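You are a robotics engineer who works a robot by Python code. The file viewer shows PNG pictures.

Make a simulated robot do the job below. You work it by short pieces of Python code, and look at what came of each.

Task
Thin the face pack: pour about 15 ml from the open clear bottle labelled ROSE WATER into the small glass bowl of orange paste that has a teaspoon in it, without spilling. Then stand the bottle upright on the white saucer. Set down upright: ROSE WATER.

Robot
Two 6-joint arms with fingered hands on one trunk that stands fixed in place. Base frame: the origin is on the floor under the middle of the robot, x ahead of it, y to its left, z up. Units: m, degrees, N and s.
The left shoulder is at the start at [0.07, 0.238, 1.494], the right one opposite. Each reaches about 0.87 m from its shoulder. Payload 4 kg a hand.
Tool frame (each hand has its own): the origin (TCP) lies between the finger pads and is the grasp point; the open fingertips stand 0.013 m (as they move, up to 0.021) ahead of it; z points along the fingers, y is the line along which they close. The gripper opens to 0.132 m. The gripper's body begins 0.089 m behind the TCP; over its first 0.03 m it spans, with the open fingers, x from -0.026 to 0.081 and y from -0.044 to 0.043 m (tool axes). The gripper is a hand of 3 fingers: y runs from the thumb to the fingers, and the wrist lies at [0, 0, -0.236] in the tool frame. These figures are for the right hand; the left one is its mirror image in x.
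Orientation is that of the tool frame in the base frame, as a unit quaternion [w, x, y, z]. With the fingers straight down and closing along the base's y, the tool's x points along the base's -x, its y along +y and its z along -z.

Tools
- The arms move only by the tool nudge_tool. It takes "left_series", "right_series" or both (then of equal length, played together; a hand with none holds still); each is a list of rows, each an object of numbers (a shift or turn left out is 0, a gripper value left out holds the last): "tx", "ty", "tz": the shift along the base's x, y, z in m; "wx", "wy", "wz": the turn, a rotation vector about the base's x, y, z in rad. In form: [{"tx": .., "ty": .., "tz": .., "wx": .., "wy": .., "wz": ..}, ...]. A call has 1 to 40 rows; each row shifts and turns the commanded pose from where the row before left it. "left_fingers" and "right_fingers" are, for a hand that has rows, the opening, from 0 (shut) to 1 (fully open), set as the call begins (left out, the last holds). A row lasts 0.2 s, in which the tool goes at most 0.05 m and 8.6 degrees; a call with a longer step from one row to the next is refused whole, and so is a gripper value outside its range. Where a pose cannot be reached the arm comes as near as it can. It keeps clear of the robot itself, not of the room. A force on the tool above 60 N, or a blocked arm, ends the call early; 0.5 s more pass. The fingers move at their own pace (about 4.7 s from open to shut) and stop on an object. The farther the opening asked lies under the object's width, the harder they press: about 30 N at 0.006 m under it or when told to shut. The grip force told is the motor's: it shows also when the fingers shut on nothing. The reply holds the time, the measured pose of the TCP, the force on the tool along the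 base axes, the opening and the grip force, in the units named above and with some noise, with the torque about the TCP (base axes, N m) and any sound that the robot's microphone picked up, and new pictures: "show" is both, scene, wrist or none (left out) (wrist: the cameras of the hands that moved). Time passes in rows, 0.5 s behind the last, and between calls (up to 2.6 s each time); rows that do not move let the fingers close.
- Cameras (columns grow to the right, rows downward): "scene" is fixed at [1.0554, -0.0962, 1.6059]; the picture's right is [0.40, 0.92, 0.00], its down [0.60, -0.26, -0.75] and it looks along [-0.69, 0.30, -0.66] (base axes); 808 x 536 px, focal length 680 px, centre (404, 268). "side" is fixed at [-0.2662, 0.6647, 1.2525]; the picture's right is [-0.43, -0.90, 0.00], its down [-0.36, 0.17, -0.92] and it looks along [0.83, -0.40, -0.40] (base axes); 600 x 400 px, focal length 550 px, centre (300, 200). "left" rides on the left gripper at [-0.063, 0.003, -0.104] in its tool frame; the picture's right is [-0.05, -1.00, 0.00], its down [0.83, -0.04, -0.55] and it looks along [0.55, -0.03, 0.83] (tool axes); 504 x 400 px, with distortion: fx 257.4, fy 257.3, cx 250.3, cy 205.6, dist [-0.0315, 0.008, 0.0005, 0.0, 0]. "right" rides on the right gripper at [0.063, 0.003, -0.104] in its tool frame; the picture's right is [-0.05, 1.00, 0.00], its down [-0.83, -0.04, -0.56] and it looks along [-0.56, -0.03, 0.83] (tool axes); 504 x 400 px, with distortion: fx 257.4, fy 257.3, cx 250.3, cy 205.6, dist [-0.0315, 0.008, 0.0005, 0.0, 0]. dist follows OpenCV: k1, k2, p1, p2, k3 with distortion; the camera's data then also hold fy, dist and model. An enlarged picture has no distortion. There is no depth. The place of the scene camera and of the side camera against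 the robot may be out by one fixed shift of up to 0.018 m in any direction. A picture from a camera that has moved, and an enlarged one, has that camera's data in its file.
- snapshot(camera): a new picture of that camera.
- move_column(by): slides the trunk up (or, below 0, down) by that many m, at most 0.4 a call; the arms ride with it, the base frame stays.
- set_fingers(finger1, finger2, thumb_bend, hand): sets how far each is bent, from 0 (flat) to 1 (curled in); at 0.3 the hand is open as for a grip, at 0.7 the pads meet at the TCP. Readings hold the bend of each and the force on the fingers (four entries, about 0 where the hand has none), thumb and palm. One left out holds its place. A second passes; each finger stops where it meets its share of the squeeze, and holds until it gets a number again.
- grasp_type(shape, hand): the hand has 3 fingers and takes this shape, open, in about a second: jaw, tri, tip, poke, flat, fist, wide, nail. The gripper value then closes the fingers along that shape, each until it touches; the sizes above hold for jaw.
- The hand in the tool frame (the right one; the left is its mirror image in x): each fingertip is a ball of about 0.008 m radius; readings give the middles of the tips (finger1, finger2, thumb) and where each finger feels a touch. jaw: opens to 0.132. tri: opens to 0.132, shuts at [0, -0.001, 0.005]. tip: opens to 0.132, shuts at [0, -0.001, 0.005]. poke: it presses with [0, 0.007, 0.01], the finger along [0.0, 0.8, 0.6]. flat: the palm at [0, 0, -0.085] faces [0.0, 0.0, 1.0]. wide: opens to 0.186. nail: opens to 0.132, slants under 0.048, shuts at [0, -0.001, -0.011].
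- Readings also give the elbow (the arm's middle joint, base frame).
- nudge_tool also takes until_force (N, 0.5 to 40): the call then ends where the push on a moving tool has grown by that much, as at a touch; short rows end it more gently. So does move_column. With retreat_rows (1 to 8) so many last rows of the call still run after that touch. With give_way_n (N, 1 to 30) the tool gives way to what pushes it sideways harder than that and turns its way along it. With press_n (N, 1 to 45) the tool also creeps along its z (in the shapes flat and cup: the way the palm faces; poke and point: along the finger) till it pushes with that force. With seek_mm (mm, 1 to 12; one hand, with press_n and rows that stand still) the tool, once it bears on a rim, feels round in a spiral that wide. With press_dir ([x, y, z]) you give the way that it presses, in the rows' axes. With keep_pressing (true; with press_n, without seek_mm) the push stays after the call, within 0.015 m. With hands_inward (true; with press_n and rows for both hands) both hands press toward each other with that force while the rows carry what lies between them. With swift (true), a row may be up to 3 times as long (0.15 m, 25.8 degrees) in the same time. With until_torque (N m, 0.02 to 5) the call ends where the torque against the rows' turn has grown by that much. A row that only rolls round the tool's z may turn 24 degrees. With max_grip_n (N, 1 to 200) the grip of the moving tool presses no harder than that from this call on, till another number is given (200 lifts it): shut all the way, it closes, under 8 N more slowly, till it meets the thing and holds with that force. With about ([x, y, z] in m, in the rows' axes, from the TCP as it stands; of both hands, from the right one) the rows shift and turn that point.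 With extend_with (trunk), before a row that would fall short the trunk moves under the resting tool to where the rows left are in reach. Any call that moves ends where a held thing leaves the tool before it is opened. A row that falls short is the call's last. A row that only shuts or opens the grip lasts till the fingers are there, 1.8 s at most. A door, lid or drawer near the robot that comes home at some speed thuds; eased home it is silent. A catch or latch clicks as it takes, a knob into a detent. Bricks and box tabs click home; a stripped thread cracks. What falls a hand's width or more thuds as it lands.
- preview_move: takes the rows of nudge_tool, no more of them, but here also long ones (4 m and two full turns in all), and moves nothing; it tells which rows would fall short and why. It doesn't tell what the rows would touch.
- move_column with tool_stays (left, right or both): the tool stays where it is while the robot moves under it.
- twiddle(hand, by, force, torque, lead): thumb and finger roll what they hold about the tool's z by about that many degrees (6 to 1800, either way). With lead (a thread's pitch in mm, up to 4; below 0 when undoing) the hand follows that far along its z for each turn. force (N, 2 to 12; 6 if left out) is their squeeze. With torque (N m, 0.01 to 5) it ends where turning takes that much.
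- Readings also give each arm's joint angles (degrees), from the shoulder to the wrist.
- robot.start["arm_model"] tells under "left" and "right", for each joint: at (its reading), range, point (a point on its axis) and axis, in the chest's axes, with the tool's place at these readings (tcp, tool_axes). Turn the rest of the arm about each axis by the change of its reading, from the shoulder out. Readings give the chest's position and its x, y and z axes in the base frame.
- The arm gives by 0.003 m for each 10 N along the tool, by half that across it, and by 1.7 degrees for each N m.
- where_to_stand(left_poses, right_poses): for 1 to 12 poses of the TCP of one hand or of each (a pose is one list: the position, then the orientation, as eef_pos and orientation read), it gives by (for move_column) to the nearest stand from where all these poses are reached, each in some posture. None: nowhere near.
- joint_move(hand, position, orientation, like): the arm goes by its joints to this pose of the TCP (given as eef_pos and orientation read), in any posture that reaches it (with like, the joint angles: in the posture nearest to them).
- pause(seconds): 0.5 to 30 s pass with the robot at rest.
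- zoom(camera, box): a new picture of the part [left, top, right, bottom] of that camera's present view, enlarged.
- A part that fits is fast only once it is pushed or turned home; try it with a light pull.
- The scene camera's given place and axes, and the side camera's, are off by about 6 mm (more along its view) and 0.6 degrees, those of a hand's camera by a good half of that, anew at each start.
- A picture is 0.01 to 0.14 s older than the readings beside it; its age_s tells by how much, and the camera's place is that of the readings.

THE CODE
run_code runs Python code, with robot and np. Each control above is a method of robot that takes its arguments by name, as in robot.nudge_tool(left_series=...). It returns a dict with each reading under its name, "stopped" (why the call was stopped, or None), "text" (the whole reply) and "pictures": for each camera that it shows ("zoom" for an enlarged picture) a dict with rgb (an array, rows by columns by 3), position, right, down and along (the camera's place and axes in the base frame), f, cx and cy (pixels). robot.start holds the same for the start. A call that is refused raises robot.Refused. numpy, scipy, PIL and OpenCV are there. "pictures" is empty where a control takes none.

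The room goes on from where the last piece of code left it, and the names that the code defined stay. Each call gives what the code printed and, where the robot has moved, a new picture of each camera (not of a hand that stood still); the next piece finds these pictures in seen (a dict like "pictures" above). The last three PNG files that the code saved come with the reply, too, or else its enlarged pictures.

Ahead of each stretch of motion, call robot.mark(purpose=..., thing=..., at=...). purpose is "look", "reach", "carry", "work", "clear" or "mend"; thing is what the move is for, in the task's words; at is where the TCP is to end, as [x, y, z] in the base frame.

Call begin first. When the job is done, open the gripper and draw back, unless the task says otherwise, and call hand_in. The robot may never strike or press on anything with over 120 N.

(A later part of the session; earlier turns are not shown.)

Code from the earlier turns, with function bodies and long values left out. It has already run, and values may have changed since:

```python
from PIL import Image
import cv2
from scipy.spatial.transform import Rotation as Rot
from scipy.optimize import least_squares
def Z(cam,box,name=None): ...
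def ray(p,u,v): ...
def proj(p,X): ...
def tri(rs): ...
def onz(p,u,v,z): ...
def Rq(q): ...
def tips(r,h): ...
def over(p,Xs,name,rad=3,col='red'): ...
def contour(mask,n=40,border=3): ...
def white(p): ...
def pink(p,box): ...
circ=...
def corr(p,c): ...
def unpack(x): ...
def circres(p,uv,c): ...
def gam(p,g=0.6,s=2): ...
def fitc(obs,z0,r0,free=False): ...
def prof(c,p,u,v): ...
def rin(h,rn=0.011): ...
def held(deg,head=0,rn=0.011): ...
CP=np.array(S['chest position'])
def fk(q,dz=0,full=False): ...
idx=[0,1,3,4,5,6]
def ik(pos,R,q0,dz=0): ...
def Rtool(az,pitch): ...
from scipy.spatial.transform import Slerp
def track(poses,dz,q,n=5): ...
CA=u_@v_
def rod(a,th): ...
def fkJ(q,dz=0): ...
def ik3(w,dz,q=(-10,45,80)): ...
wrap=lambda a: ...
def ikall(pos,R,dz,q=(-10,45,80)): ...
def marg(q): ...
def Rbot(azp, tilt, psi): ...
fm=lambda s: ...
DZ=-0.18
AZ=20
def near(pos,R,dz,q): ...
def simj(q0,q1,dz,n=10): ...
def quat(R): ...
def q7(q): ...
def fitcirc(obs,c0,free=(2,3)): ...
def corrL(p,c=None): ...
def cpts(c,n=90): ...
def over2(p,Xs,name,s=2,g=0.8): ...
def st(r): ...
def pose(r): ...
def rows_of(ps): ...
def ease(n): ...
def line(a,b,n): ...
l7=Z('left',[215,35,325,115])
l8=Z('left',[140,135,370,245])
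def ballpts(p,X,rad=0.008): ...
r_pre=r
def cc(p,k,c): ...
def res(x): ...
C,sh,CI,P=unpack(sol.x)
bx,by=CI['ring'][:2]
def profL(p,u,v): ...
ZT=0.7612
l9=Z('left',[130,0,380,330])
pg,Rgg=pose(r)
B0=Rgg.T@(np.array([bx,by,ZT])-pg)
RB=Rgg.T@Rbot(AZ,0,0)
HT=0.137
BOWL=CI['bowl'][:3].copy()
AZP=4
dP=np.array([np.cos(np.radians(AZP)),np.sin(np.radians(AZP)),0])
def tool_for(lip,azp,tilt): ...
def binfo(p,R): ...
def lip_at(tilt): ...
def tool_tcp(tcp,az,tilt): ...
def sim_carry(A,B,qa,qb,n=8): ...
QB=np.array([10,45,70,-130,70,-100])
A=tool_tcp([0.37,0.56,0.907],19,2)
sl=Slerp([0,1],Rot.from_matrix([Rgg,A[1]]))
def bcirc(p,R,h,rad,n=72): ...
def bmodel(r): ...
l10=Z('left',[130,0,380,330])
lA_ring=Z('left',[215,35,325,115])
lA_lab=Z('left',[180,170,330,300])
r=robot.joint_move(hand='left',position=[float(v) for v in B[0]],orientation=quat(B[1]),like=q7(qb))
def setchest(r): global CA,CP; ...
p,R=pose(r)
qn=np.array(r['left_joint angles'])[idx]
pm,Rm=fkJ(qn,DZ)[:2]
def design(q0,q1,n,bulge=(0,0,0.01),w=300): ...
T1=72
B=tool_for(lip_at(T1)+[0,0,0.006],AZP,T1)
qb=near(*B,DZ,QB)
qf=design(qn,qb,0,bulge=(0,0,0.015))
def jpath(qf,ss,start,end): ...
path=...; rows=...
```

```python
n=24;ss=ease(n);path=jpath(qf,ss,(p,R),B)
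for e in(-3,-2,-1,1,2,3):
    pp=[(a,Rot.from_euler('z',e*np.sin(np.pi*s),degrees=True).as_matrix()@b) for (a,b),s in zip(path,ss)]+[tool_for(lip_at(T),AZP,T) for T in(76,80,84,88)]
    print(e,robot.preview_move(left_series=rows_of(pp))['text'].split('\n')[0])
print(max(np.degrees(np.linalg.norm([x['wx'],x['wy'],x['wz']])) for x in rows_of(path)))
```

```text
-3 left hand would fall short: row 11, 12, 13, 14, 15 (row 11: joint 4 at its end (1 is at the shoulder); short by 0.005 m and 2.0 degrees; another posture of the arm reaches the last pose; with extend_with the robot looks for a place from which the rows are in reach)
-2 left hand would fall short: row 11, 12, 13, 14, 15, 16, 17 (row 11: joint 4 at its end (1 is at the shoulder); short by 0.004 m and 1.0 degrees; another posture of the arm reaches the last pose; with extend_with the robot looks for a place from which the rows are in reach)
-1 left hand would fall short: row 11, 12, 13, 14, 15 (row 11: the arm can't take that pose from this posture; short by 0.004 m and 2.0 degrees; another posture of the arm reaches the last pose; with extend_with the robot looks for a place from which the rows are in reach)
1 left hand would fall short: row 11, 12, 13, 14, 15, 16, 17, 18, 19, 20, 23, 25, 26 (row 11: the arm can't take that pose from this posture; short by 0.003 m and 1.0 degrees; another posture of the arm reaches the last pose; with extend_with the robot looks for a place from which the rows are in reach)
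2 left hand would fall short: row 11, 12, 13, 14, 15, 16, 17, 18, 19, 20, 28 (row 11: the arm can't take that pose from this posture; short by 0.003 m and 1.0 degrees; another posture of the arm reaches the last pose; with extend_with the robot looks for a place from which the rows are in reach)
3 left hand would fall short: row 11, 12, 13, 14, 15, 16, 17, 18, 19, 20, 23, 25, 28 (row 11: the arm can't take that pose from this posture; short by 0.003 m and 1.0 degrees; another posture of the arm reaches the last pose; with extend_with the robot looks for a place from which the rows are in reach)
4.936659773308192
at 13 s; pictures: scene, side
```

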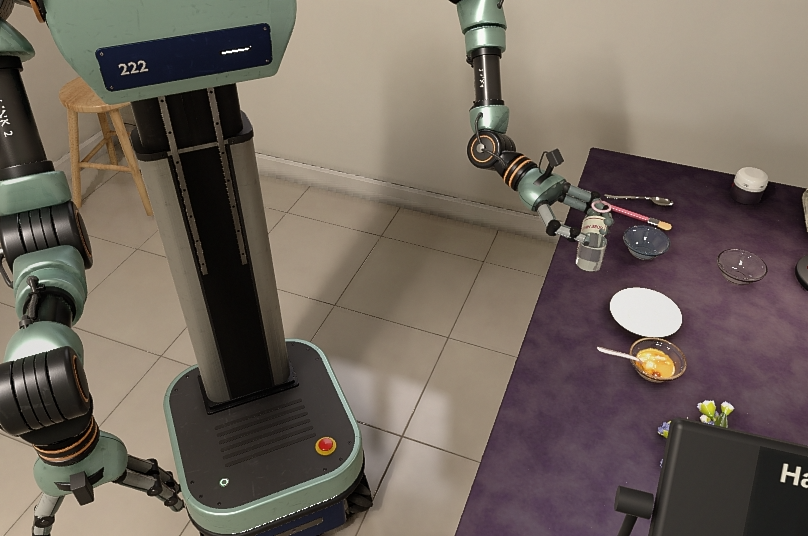

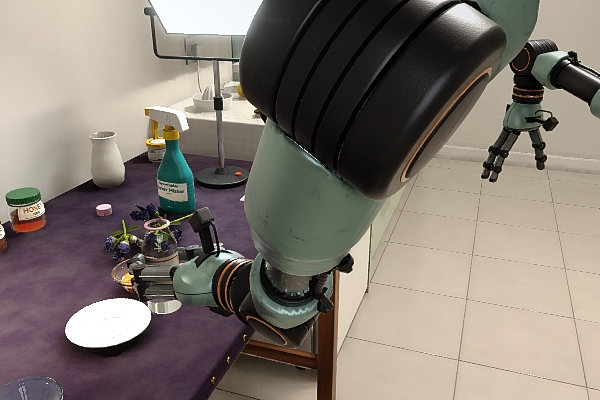

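```python
from scipy.optimize import brentq
def samples(qf,n,frac):
    # eased samples, warped so that J6=0 lies at the fraction frac of a row
    s0=brentq(lambda s:qf(s)[4],0,1);u0=brentq(lambda u:u*u*(3-2*u)-s0,0,1)
    k=round(u0*n-frac);uk=(k+frac)/n;u=np.linspace(0,1,n+1)
    u=u+(u0-uk)*np.sin(np.pi*u)/np.sin(np.pi*uk)
    return u*u*(3-2*u)
def window(path,ss,es,tail=[]):
    o=''
    for e in es:
        pp=[(a,Rot.from_euler('z',e*np.sin(np.pi*s),degrees=True).as_matrix()@b) for (a,b),s in zip(path,ss)]+tail
        t=robot.preview_move(left_series=rows_of(pp))['text']
        o+=' %g:%s'%(e,'ok' if t.startswith('every') else len(t.split('(')[0].split(',')))
    return o
ES=(-1.5,-1,-.6,-.3,0,.3,.6,1,1.5)
import time;t0=time.time()
for by_ in(0,-0.04):
    qf=design(qn,qb,0,bulge=(0,by_,0.015))
    s0=brentq(lambda s:qf(s)[4],0,1);print('cross',qf(s0).round(),fkJ(qf(s0),DZ)[0])
    for n,fr in((18,.5),(18,.25),(18,0),(36,.5)):
        ss=samples(qf,n,fr);path=jpath(qf,ss,(p,R),B)
        print(by_,n,fr,window(path,ss,ES),round(time.time()-t0))
```

```text
cross [ -33.   68.   91.  -94.    0. -110.] [0.4885 0.555  0.8915]
0 18 0.5  -1.5:4 -1:2 -0.6:1 -0.3:1 0:ok 0.3:ok 0.6:1 1:9 1.5:9 2
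0 18 0.25  -1.5:5 -1:5 -0.6:ok -0.3:ok 0:ok 0.3:ok 0.6:ok 1:9 1.5:9 4
0 18 0  -1.5:5 -1:3 -0.6:ok -0.3:ok 0:ok 0.3:ok 0.6:ok 1:8 1.5:8 6
0 36 0.5  -1.5:7 -1:6 -0.6:ok -0.3:ok 0:ok 0.3:ok 0.6:ok 1:13 1.5:13 9
cross [ -34.   67.   95.  -95.    0. -112.] [0.4857 0.5148 0.8913]
-0.04 18 0.5  -1.5:4 -1:2 -0.6:1 -0.3:1 0:ok 0.3:ok 0.6:8 1:8 1.5:8 11
-0.04 18 0.25  -1.5:4 -1:3 -0.6:ok -0.3:ok 0:ok 0.3:ok 0.6:ok 1:8 1.5:7 13
-0.04 18 0  -1.5:5 -1:3 -0.6:ok -0.3:ok 0:ok 0.3:ok 0.6:ok 1:7 1.5:8 15
-0.04 36 0.5  -1.5:7 -1:6 -0.6:ok -0.3:ok 0:ok 0.3:ok 0.6:ok 1:13 1.5:13 17
at 13 s; pictures: scene, side
```

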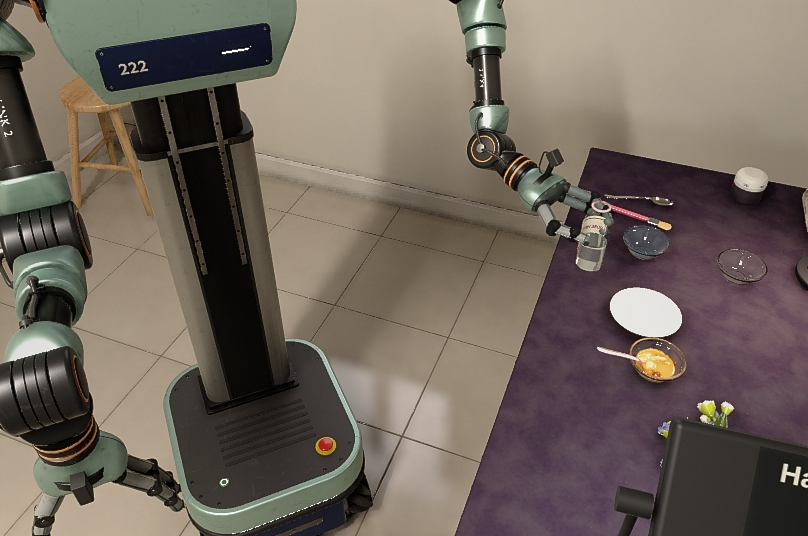

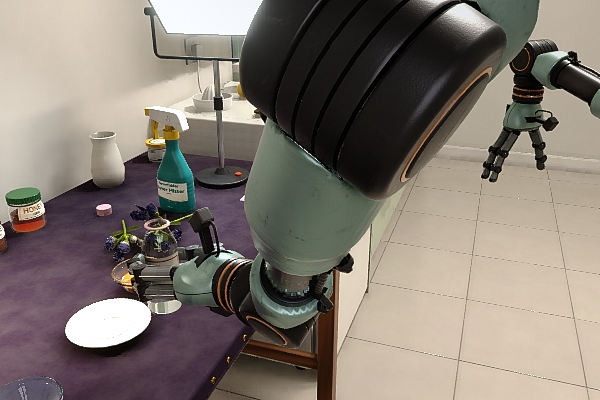

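```python
T1=68
B=tool_for(lip_at(T1)+[0,0,0.012],AZP,T1);qb=near(*B,DZ,QB)
qf=design(qn,qb,0,bulge=(0,-0.008,0.015))
ss=samples(qf,22,0);path=jpath(qf,ss,(p,R),B)
print(window(path,ss,ES,[tool_for(lip_at(T),AZP,T) for T in(72,76,80,84,88)]))
print('min heel',min(binfo(*x)['heel'][2] for x in path))
rows=rows_of(path)
if robot.preview_move(left_series=rows)['text'].startswith('every'):
    robot.mark(purpose='carry',thing='clear bottle labelled ROSE WATER',at=[float(v) for v in B[0]])
    r=robot.nudge_tool(left_series=rows,show='none');st(r)
    print(binfo(*pose(r)),qb)
    l11=Z('left',[130,0,380,330]);over2(corrL(l11),bmodel(r),'a.png')
    s11=Z('scene',[590,250,730,390]);over2(corr(s11,C['scene']),bmodel(r),'b.png',1.5)
```

```text
-1.5:6 -1:2 -0.6:1 -0.3:ok 0:ok 0.3:ok 0.6:ok 1:11 1.5:9
min heel 0.8019
t 17.9 stopped None
  eef_pos [0.4896, 0.5625, 0.8573]
  orientation [0.1, -0.034, 0.994, -0.001]
  ft_force [0.8, 0.4, -1.4]
  moment [-0.01, 0.0, -0.01]
  finger_gap 0.0405
  gripper_force 19.8
  finger forces [8.8, 9.4, 0.1, 0.0, 19.0, 0.0]
  fingertips [[-0.0122, 0.0284, 0.0049], [0.0123, 0.0281, 0.005], [0.0003, -0.0284, 0.0042]]
  joint angles [9.6, 48.7, 0.0, 75.6, -130.4, 78.4, -97.0]
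  chest [0.0045, 0.0014, 1.314]
{'tilt': np.float64(68.12), 'az': np.float64(3.9), 'lip': array([0.5586, 0.5669, 0.8676]), 'heel': array([0.4359, 0.5586, 0.8062])} [  10.6514   47.7853   74.3918 -131.5315   78.581   -97.567 ]
at 18 s; pictures: scene, left, side, a.png, b.png
```

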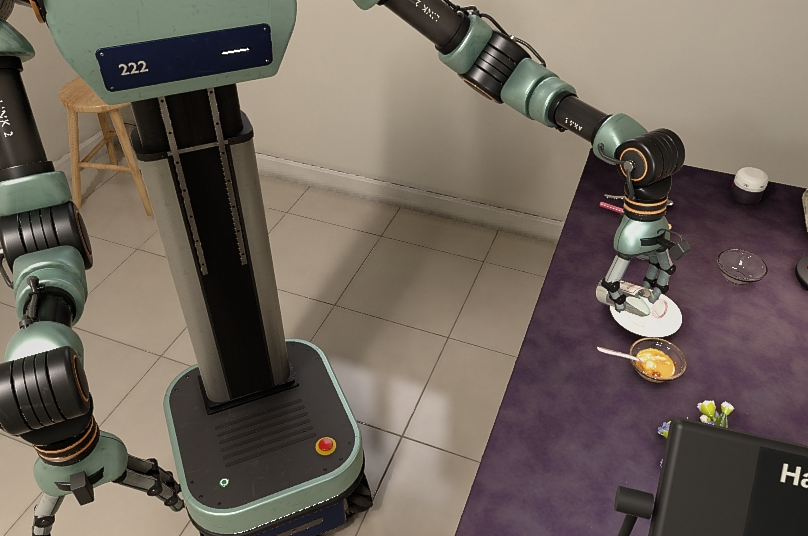

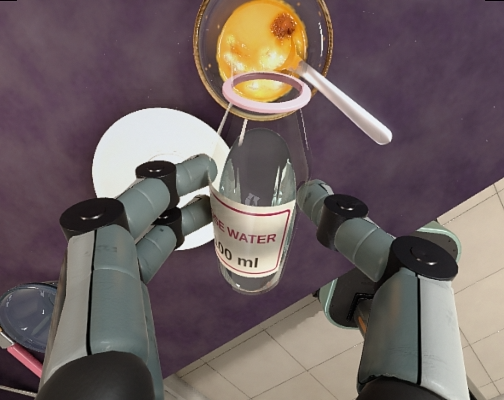

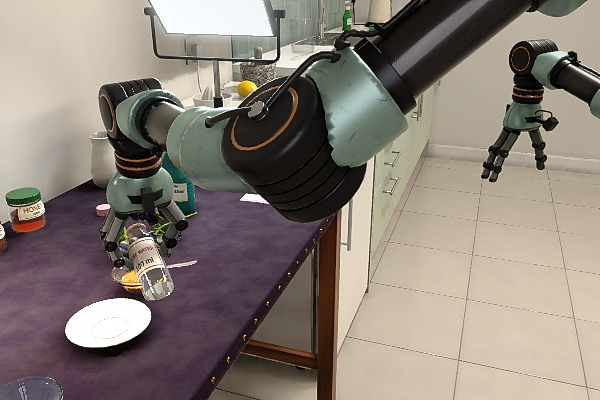

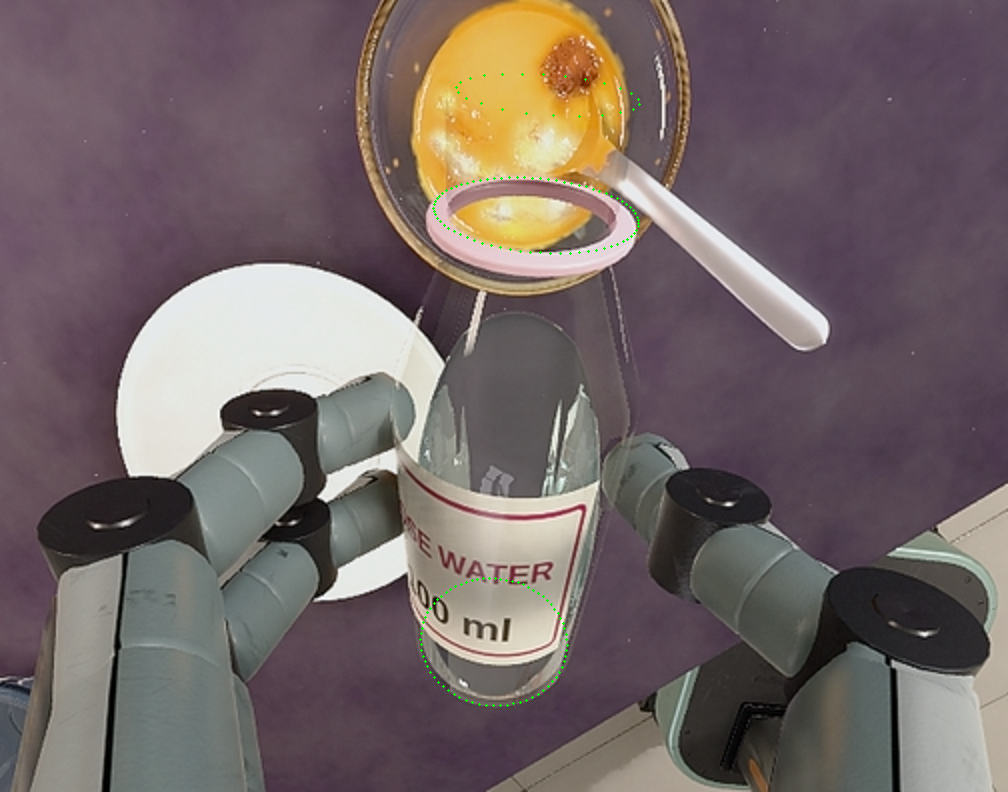

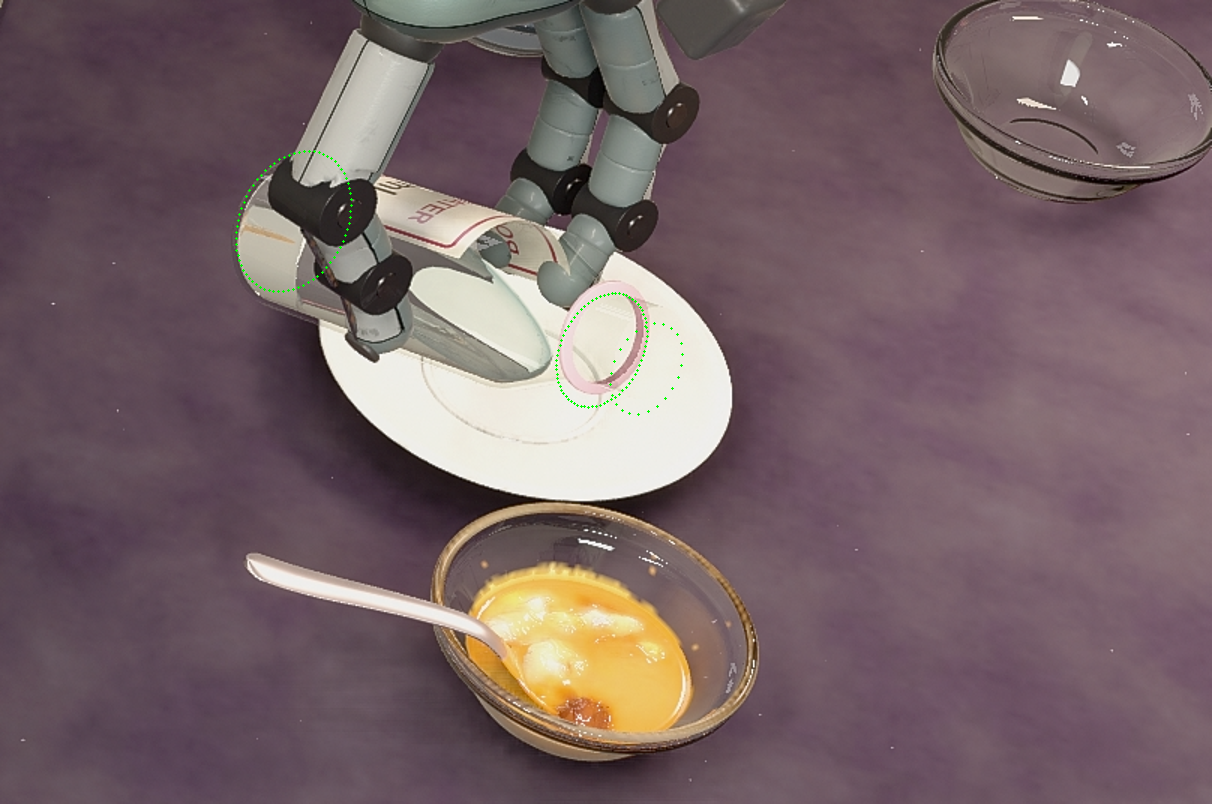

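```python
from scipy.ndimage import map_coordinates,gaussian_filter
def toolcam(pic,r):
    p,R=pose(r);q=dict(corrL(pic));q['position']=R.T@(q['position']-p)
    for k in('right','down','along'): q[k]=R.T@q[k]
    return q
TC=toolcam(l7,r_pre)
def tc(pic):
    q=dict(pic)
    for k in('position','right','down','along'): q[k]=TC[k]
    return q
pp_,Rp_=pose(r_pre);Bref=Rp_.T@(np.array([bx,by,ZT])-pp_);RBref=Rp_.T@Rbot(AZ,0,0)
def bpose(v):
    Rr=Rot.from_rotvec(v[3:]).as_matrix();return Rr@Bref+v[:3],Rr@RBref
def ringmask(pic):
    a=cv2.GaussianBlur(pic['rgb'],(0,0),0.8).astype(int);m=(a[...,0]>135)&(a[...,0]-a[...,1]>14)&(a[...,2]>=a[...,1]-2)&(a[...,1]>70)
    m=cv2.morphologyEx(m.astype(np.uint8),cv2.MORPH_OPEN,np.ones((3,3),np.uint8))
    n,lab,stt,_=cv2.connectedComponentsWithStats(m);return lab==1+np.argmax(stt[1:,4])
TH=np.linspace(0,2*np.pi,48,endpoint=False);DIRS=np.stack([np.cos(TH),np.sin(TH)],0)
def support(pic):
    v,u=np.nonzero(ringmask(pic));return (np.stack([u+.5,v+.5],1)@DIRS).max(0)
t_=np.linspace(0,2*np.pi,120,endpoint=False)
def ringpts(g): return np.concatenate([np.stack([g[4]+rr*np.cos(t_),g[5]+rr*np.sin(t_),h+0*t_],1) for rr,h in((g[0],g[1]),(g[0],g[2]),(0.0127,g[3]))])
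sup7=support(l7)
sg=least_squares(lambda g:np.r_[(proj(tc(l7),Bref+ringpts(g)@RBref.T)@DIRS).max(0)-sup7,g[4]*1e4],[.0156,.1205,.1222,.1232,0,0],x_scale=.001,loss='soft_l1');RP=ringpts(sg.x);print(sg.x,sg.fun.std())
def feat(pic,sig):
    g=np.log(pic['rgb'][...,1].astype(float)+15);s=pic['f']/1000
    return gaussian_filter(g,sig*s)-gaussian_filter(g,(sig*2+4)*s)
an,hh=np.meshgrid(np.radians(np.linspace(135,228,90)),np.linspace(0.024,0.0765,110))
LP=np.stack([0.023*np.cos(an.ravel()),0.023*np.sin(an.ravel()),hh.ravel()],1)
def samp(F,uv): return map_coordinates(F,[uv[:,1]-.5,uv[:,0]-.5],order=1,mode='nearest')
REF={s:samp(feat(l8,s),proj(tc(l8),Bref+LP@RBref.T)) for s in(8,4,1.8)}
def inhand(pr,pl,v0):
    sup=support(pr);v=np.array(v0,float)
    for s in(8,4,1.8):
        F=feat(pl,s);a=REF[s]/REF[s].std()
        def f(v):
            o,Rb=bpose(v);b=samp(F,proj(tc(pl),o+LP@Rb.T));b=b/b.std()
            return np.r_[(proj(tc(pr),o+RP@Rb.T)@DIRS).max(0)-sup,(b-a)*0.25]
        so=least_squares(f,v,x_scale=[.001]*3+[.02]*3,loss='soft_l1',max_nfev=25);v=so.x
    o,Rb=bpose(v);a=Rb[:,2]
    print('in hand: pitch %.2f side %.2f'%(np.degrees(np.arctan2(-a[2],-a[0])),np.degrees(np.arcsin(a[1]))),'shift',v[:3],'rot',np.degrees(v[3:]).round(2),'ring res %.2f lab res %.2f'%(np.median(np.abs(so.fun[:48])),so.fun[48:].std()*4))
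    return v
print('ref pitch',np.degrees(np.arctan2(-RBref[2,2],-RBref[0,2])))
vA=inhand(lA_ring,lA_lab,[0,0,-.002,0,0,0])
def look():
    return Z('left',[215,45,325,125]),Z('left',[180,170,330,300])
pr,pl=look();vh=inhand(pr,pl,vA)
B0,RB=bpose(vh);print(binfo(*pose(r)))
over2(corrL(l11),np.concatenate([bmodel(r),cpts(CI['bowl']),cpts(CI['saucer'])]),'a.png');over2(corr(s11,C['scene']),bmodel(r),'b.png',1.5)
```

```text
[ 0.0154  0.1211  0.1223  0.1201  0.     -0.0001] 3.029282444310406
ref pitch 10.402140129003229
in hand: pitch 12.49 side 0.03 shift [ 0.0007  0.0011 -0.0026] rot [ 1.33 -2.09  0.07] ring res 0.83 lab res 0.27
in hand: pitch 13.81 side 0.18 shift [ 0.0007  0.001  -0.0026] rot [ 0.91 -3.41 -0.15] ring res 1.31 lab res 0.50
{'tilt': np.float64(64.72), 'az': np.float64(4.3), 'lip': array([0.556 , 0.5675, 0.8716]), 'heel': array([0.4372, 0.5585, 0.803 ])}
at 18 s; pictures: a.png, b.png
```

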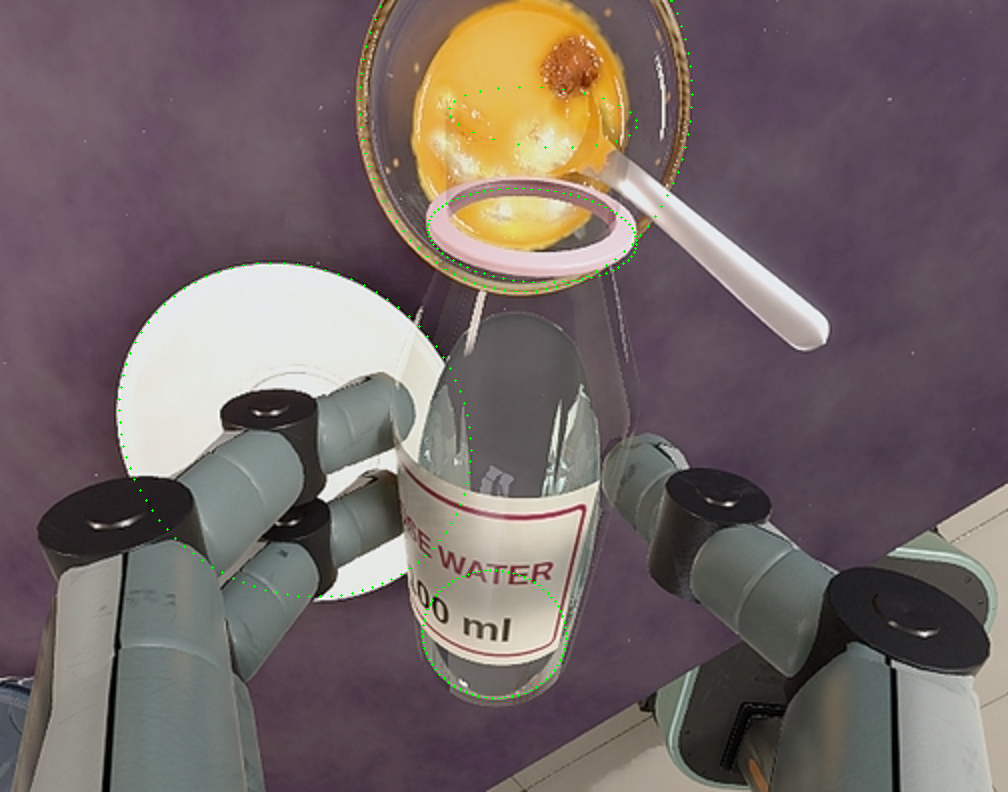

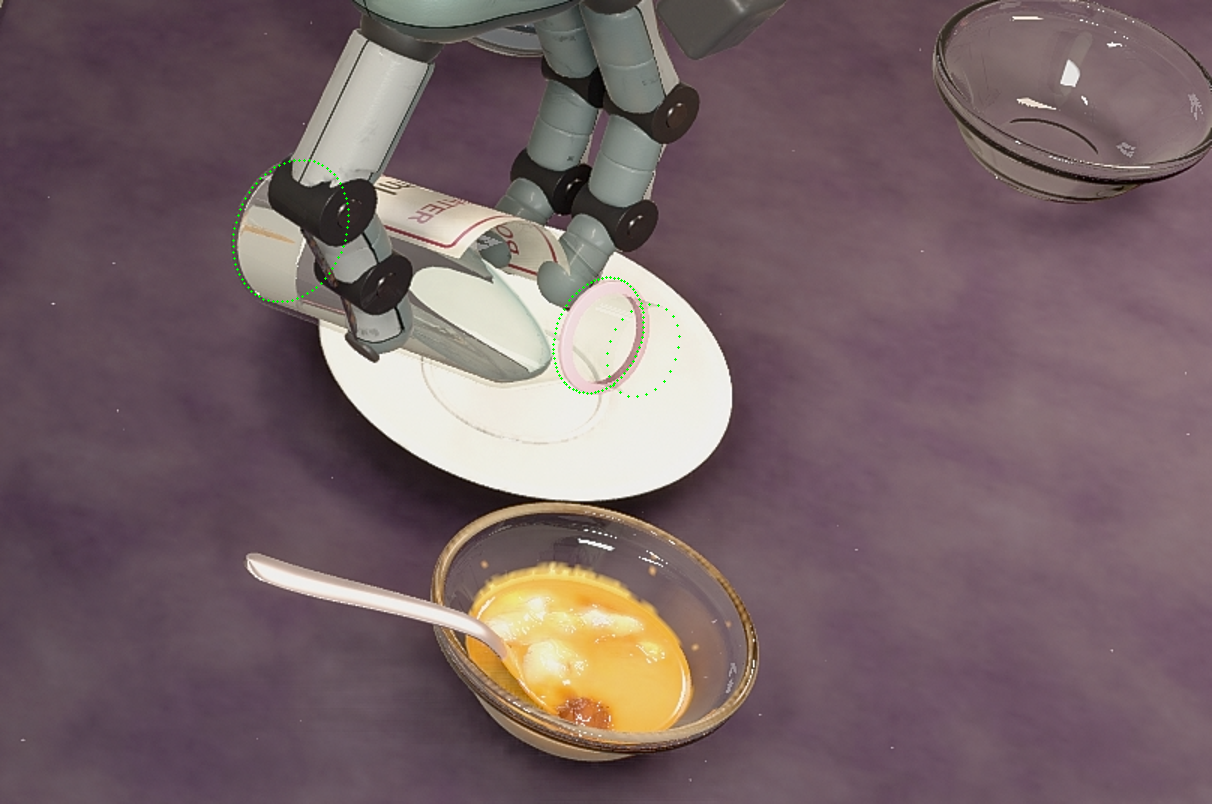

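```python
_=inhand(l9,l9,vA) if False else None
HS=np.linspace(0.0022,HT,700)
def rin(h): return np.interp(h,[0.0022,0.0925,0.118,HT],[0.0213,0.0213,0.011,0.011])
def vol(tilt,lvl):
    t=np.radians(max(tilt,1e-3));rr=rin(HS);s0=np.clip((HS*np.cos(t)-lvl)/np.sin(t)/rr,-1,1)
    return (rr*rr*(np.arccos(s0)-s0*np.sqrt(1-s0*s0))).mean()*(HS[-1]-HS[0])*1e6
def cap(tilt,head=0): t=np.radians(tilt);return vol(tilt,HT*np.cos(t)-0.011*np.sin(t)+head)
V0=np.pi*.0213**2*(.8131-.7633)*1e6;print(V0)
def wline(r,V,step=8):
    p,R=pose(r);o=p+R@B0;a=(R@RB)[:,2];t=np.arccos(a[2]);dn=-np.array([0,0,1.])+a*a[2];dn/=np.linalg.norm(dn);sd_=np.cross(a,dn)
    lvl=brentq(lambda l:vol(np.degrees(t),l)-V,-0.05,0.2);hs=np.linspace(.0022,HT,220);rr=rin(hs);s=(hs*np.cos(t)-lvl)/np.sin(t);m=np.abs(s)<rr
    w=np.sqrt(rr[m]**2-s[m]**2)[:,None];c=o+hs[m][:,None]*a+s[m][:,None]*dn
    return np.concatenate([c+w*sd_,c-w*sd_])
l12=Z('left',[180,35,345,215]);over2(corrL(l12),wline(r,V0),'a.png')
s12=Z('scene',[610,275,685,335]);over2(corr(s12,C['scene']),wline(r,V0),'b.png',1.5)
Image.fromarray(np.concatenate([np.concatenate([x['rgb'],np.repeat(ringmask(x)[...,None],3,2).astype(np.uint8)*255],1) for x in(l7,pr)],0)).save('c.png')
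print([(T,round(cap(T),1)) for T in np.arange(81,88,.5)])
```

```text
70.98039671615632
[(np.float64(81.0), np.float64(82.8)), (np.float64(81.5), np.float64(79.6)), (np.float64(82.0), np.float64(76.4)), (np.float64(82.5), np.float64(73.1)), (np.float64(83.0), np.float64(69.9)), (np.float64(83.5), np.float64(66.6)), (np.float64(84.0), np.float64(63.4)), (np.float64(84.5), np.float64(60.1)), (np.float64(85.0), np.float64(56.9)), (np.float64(85.5), np.float64(53.7)), (np.float64(86.0), np.float64(50.5)), (np.float64(86.5), np.float64(47.3)), (np.float64(87.0), np.float64(44.2)), (np.float64(87.5), np.float64(41.1))]
at 18 s; pictures: a.png, b.png, c.png
```

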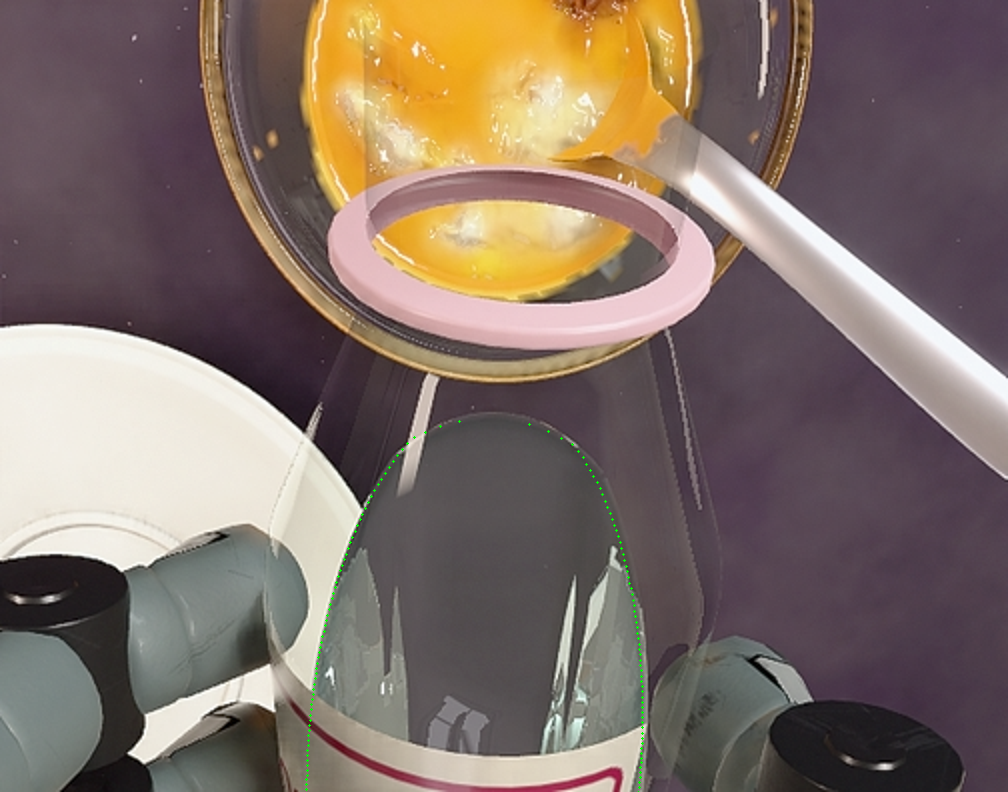

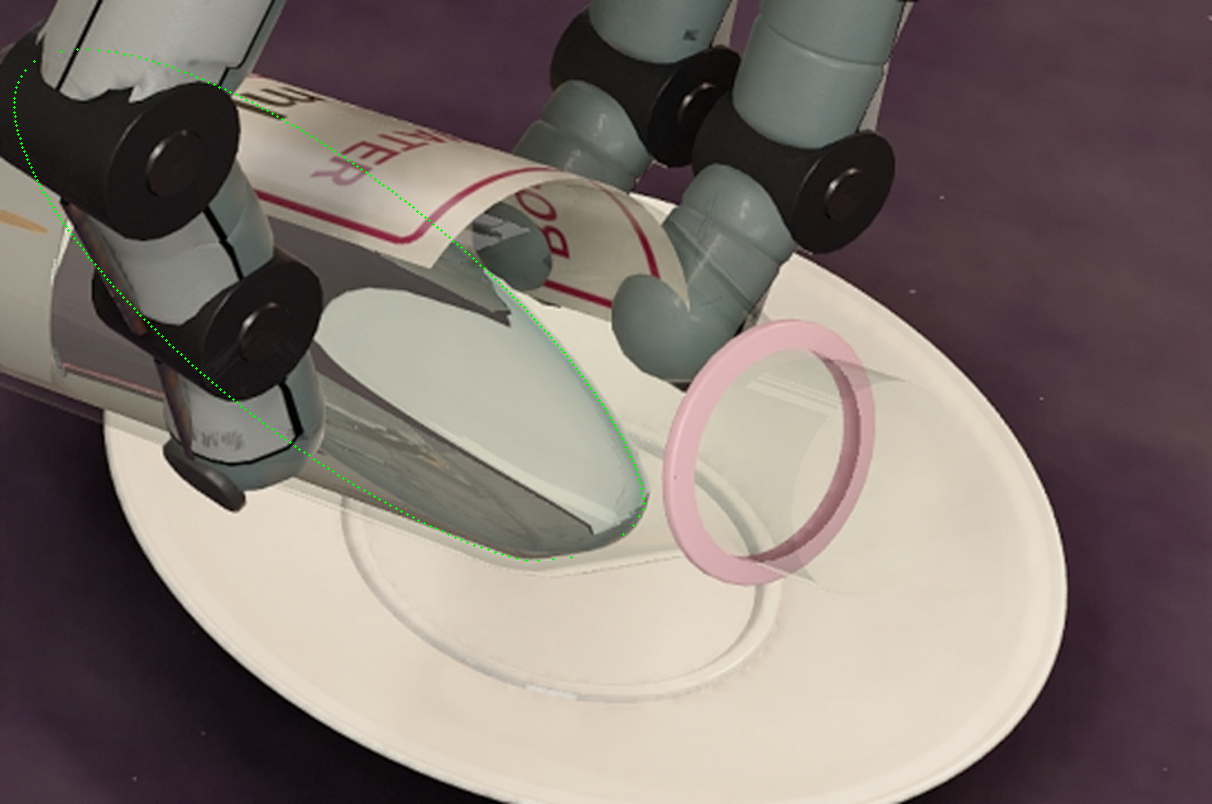

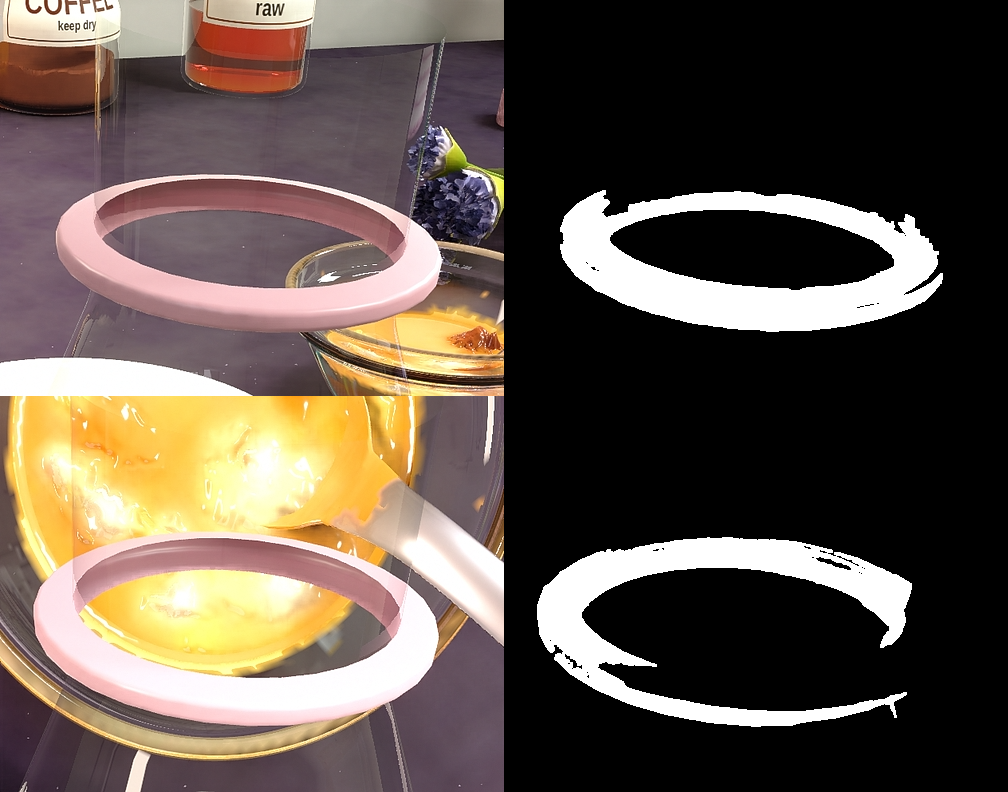

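```python
from scipy.spatial import ConvexHull
def hull(uv): h=ConvexHull(uv);return uv[h.vertices],h.equations
def sdist(uv,pts): _,eq=hull(uv);return (pts@eq[:,:2].T+eq[:,2]).max(1)
def edges(pic,uv,w=9,n=60):
    H,_=hull(uv);H=np.vstack([H,H[:1]]);L=np.r_[0,np.cumsum(np.linalg.norm(np.diff(H,axis=0),axis=1))]
    at=lambda s:np.stack([np.interp(s%L[-1],L,H[:,0]),np.interp(s%L[-1],L,H[:,1])],1)
    s=np.linspace(0,L[-1],n,endpoint=False);c=at(s);tg=at(s+3)-at(s-3);nm=np.stack([tg[:,1],-tg[:,0]],1);nm/=np.linalg.norm(nm,axis=1)[:,None]
    nm*=np.sign(((c-c.mean(0))*nm).sum(1))[:,None]
    Bl=gaussian_filter(pic['rgb'][...,2].astype(float),0.8);d=np.arange(-w,w+.01,.25);out=[]
    for ci,ni in zip(c,nm):
        g=np.gradient(samp(Bl,ci+d[:,None]*ni));g=np.convolve(g,np.ones(5)/5,'same');k=np.argmin(g)
        if g[k]<-2: out.append(ci+d[k]*ni)
    return np.array(out)
E7=edges(l7,circ['ring'][-1][2],8)
for it in range(2):
    sg=least_squares(lambda g:np.r_[sdist(proj(tc(l7),Bref+ringpts(g)@RBref.T),E7),g[4]*1e4],[.0156,.1210,.1225,.1240,0,0],x_scale=.001,loss='cauchy');RP=ringpts(sg.x);print(sg.x,np.median(np.abs(sg.fun)))
    E7=edges(l7,proj(tc(l7),Bref+RP@RBref.T),3)
def inhand(pr,pl,v0):
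    v=np.array(v0,float)
    for s,w in((8,16),(4,8),(1.8,4),(1.8,3)):
        o,Rb=bpose(v);E=edges(pr,proj(tc(pr),o+RP@Rb.T),w*pr['f']/1000);F=feat(pl,s);a=REF[s]/REF[s].std()
        def f(v):
            o,Rb=bpose(v);b=samp(F,proj(tc(pl),o+LP@Rb.T));b=b/b.std()
            return np.r_[sdist(proj(tc(pr),o+RP@Rb.T),E),(b-a)*0.2]
        so=least_squares(f,v,x_scale=[.001]*3+[.02]*3,loss='soft_l1',max_nfev=20);v=so.x
    o,Rb=bpose(v);a=Rb[:,2]
    print('in hand: pitch %.2f side %.2f'%(np.degrees(np.arctan2(-a[2],-a[0])),np.degrees(np.arcsin(a[1]))),'shift',v[:3],'rot',np.degrees(v[3:]).round(2),'ring res %.2f (%d) lab res %.2f'%(np.median(np.abs(so.fun[:len(E)])),len(E),so.fun[len(E):].std()*5))
    return v
print(pr['f']);inhand(l7,l8,np.zeros(6));inhand(l9,l9,vA);vA=inhand(lA_ring,lA_lab,vA);vh=inhand(pr,pl,vh);vh=inhand(*look(),vh)
B0,RB=bpose(vh);print(binfo(*pose(r)))
```

```text
[ 0.0154  0.1211  0.1224  0.1232 -0.     -0.0002] 0.33532795075436184
[ 0.0154  0.1212  0.1224  0.1219  0.     -0.0002] 0.2764771960482051
1163.4
in hand: pitch 8.81 side -0.53 shift [-0.0001 -0.0002  0.0005] rot [0.02 1.59 0.38] ring res 0.68 (57) lab res 0.67
in hand: pitch 11.22 side 0.26 shift [ 0.0002  0.0011 -0.0029] rot [ 1.17 -0.82 -0.2 ] ring res 0.35 (55) lab res 0.27
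in hand: pitch 12.74 side 0.14 shift [ 0.0006  0.0011 -0.0028] rot [ 1.25 -2.33 -0.05] ring res 0.50 (57) lab res 0.26
in hand: pitch 13.88 side 0.20 shift [ 0.0006  0.0009 -0.0027] rot [ 1.03 -3.48 -0.15] ring res 0.27 (60) lab res 0.50
in hand: pitch 13.88 side 0.20 shift [ 0.0006  0.001  -0.0027] rot [ 1.03 -3.47 -0.15] ring res 0.27 (60) lab res 0.50
{'tilt': np.float64(64.65), 'az': np.float64(4.3), 'lip': array([0.5561, 0.5675, 0.8718]), 'heel': array([0.4374, 0.5585, 0.8031])}
at 18 s; pictures: 151_zoom.png, 152_zoom.png
```

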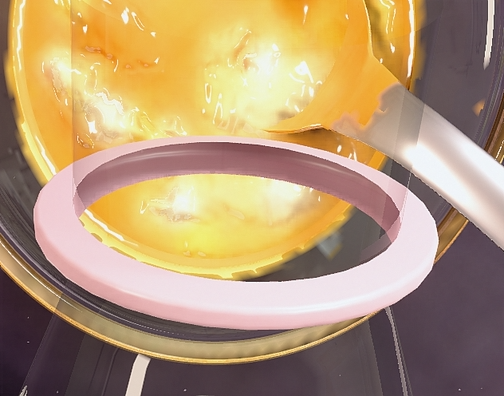

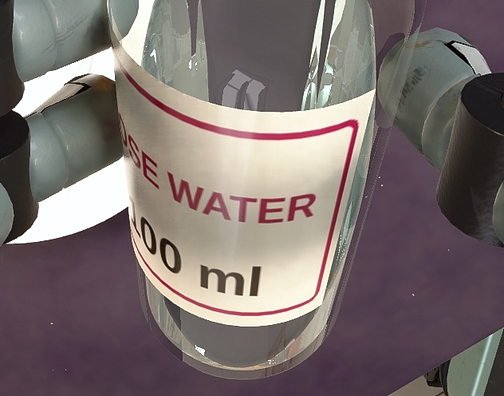

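```python
def lip_at(tilt):
    t=np.radians(tilt);z=max(0.791+HT*np.cos(t)+0.0111*np.sin(t),0.819)
    return np.r_[(BOWL-0.004*dP)[:2],z]
def tilt_path(r,T,n,lip=None,eased=True):
    p,R=pose(r);b=binfo(p,R);a=(R@RB)[:,2];ax=np.cross([0,0,1],a);ax/=np.linalg.norm(ax);L0=b['lip'];out=[]
    L1=lip_at(T) if lip is None else (L0 if isinstance(lip,str) else lip)
    for s in (ease(n) if eased else np.linspace(0,1,n+1)):
        Rr=rod(ax,np.radians(T-b['tilt'])*s);out.append((L0*(1-s)+L1*s+Rr@(p-L0),Rr@R))
    return out
def measure(r):
    global vh,B0,RB
    vh=inhand(*look(),vh);B0,RB=bpose(vh);b=binfo(*pose(r));print('t',r['time_s'],b,'cap',round(cap(b['tilt']),1));return b
def views(r,V):
    global lv,sv,dv
    lv=Z('left',[180,0,345,180]);over2(corrL(lv),wline(r,V),'a.png')
    sv=Z('scene',[605,305,705,388]);over2(corr(sv,C['scene']),wline(r,V),'b.png',1.5)
    dv=Z('side',[103,240,190,310]);gam(dv,0.8,2).save('c.png')
path=tilt_path(r,80,10)
robot.mark(purpose='work',thing='pour ROSE WATER into the small glass bowl of orange paste',at=[float(v) for v in tilt_path(r,85.3,1)[-1][0]])
r=robot.nudge_tool(left_series=rows_of(path),show='none');st(r)
b=measure(r);views(r,V0)
```

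```text
t 20.3 stopped None
  eef_pos [0.4954, 0.5613, 0.8297]
  orientation [-0.033, -0.036, 0.999, -0.006]
  ft_force [0.2, -0.1, -1.3]
  moment [-0.02, -0.01, 0.0]
  finger_gap 0.0405
  gripper_force 20.2
  finger forces [8.9, 9.5, 0.0, 0.0, 19.2, 0.0]
  fingertips [[-0.0122, 0.0284, 0.0049], [0.0123, 0.0281, 0.005], [0.0003, -0.0284, 0.0042]]
  joint angles [29.7, 37.0, 0.0, 51.3, -149.1, 90.9, -108.0]
  chest [0.005, 0.0013, 1.314]
in hand: pitch 13.69 side 0.19 shift [ 0.0006  0.0009 -0.0027] rot [ 1.   -3.29 -0.15] ring res 0.31 (57) lab res 0.68
t 20.3 {'tilt': np.float64(80.12), 'az': np.float64(4.4), 'lip': array([0.5634, 0.5665, 0.8258]), 'heel': array([0.4307, 0.5562, 0.7914])} cap 88.4
at 21 s; pictures: scene, left, side, a.png, b.png, c.png
```

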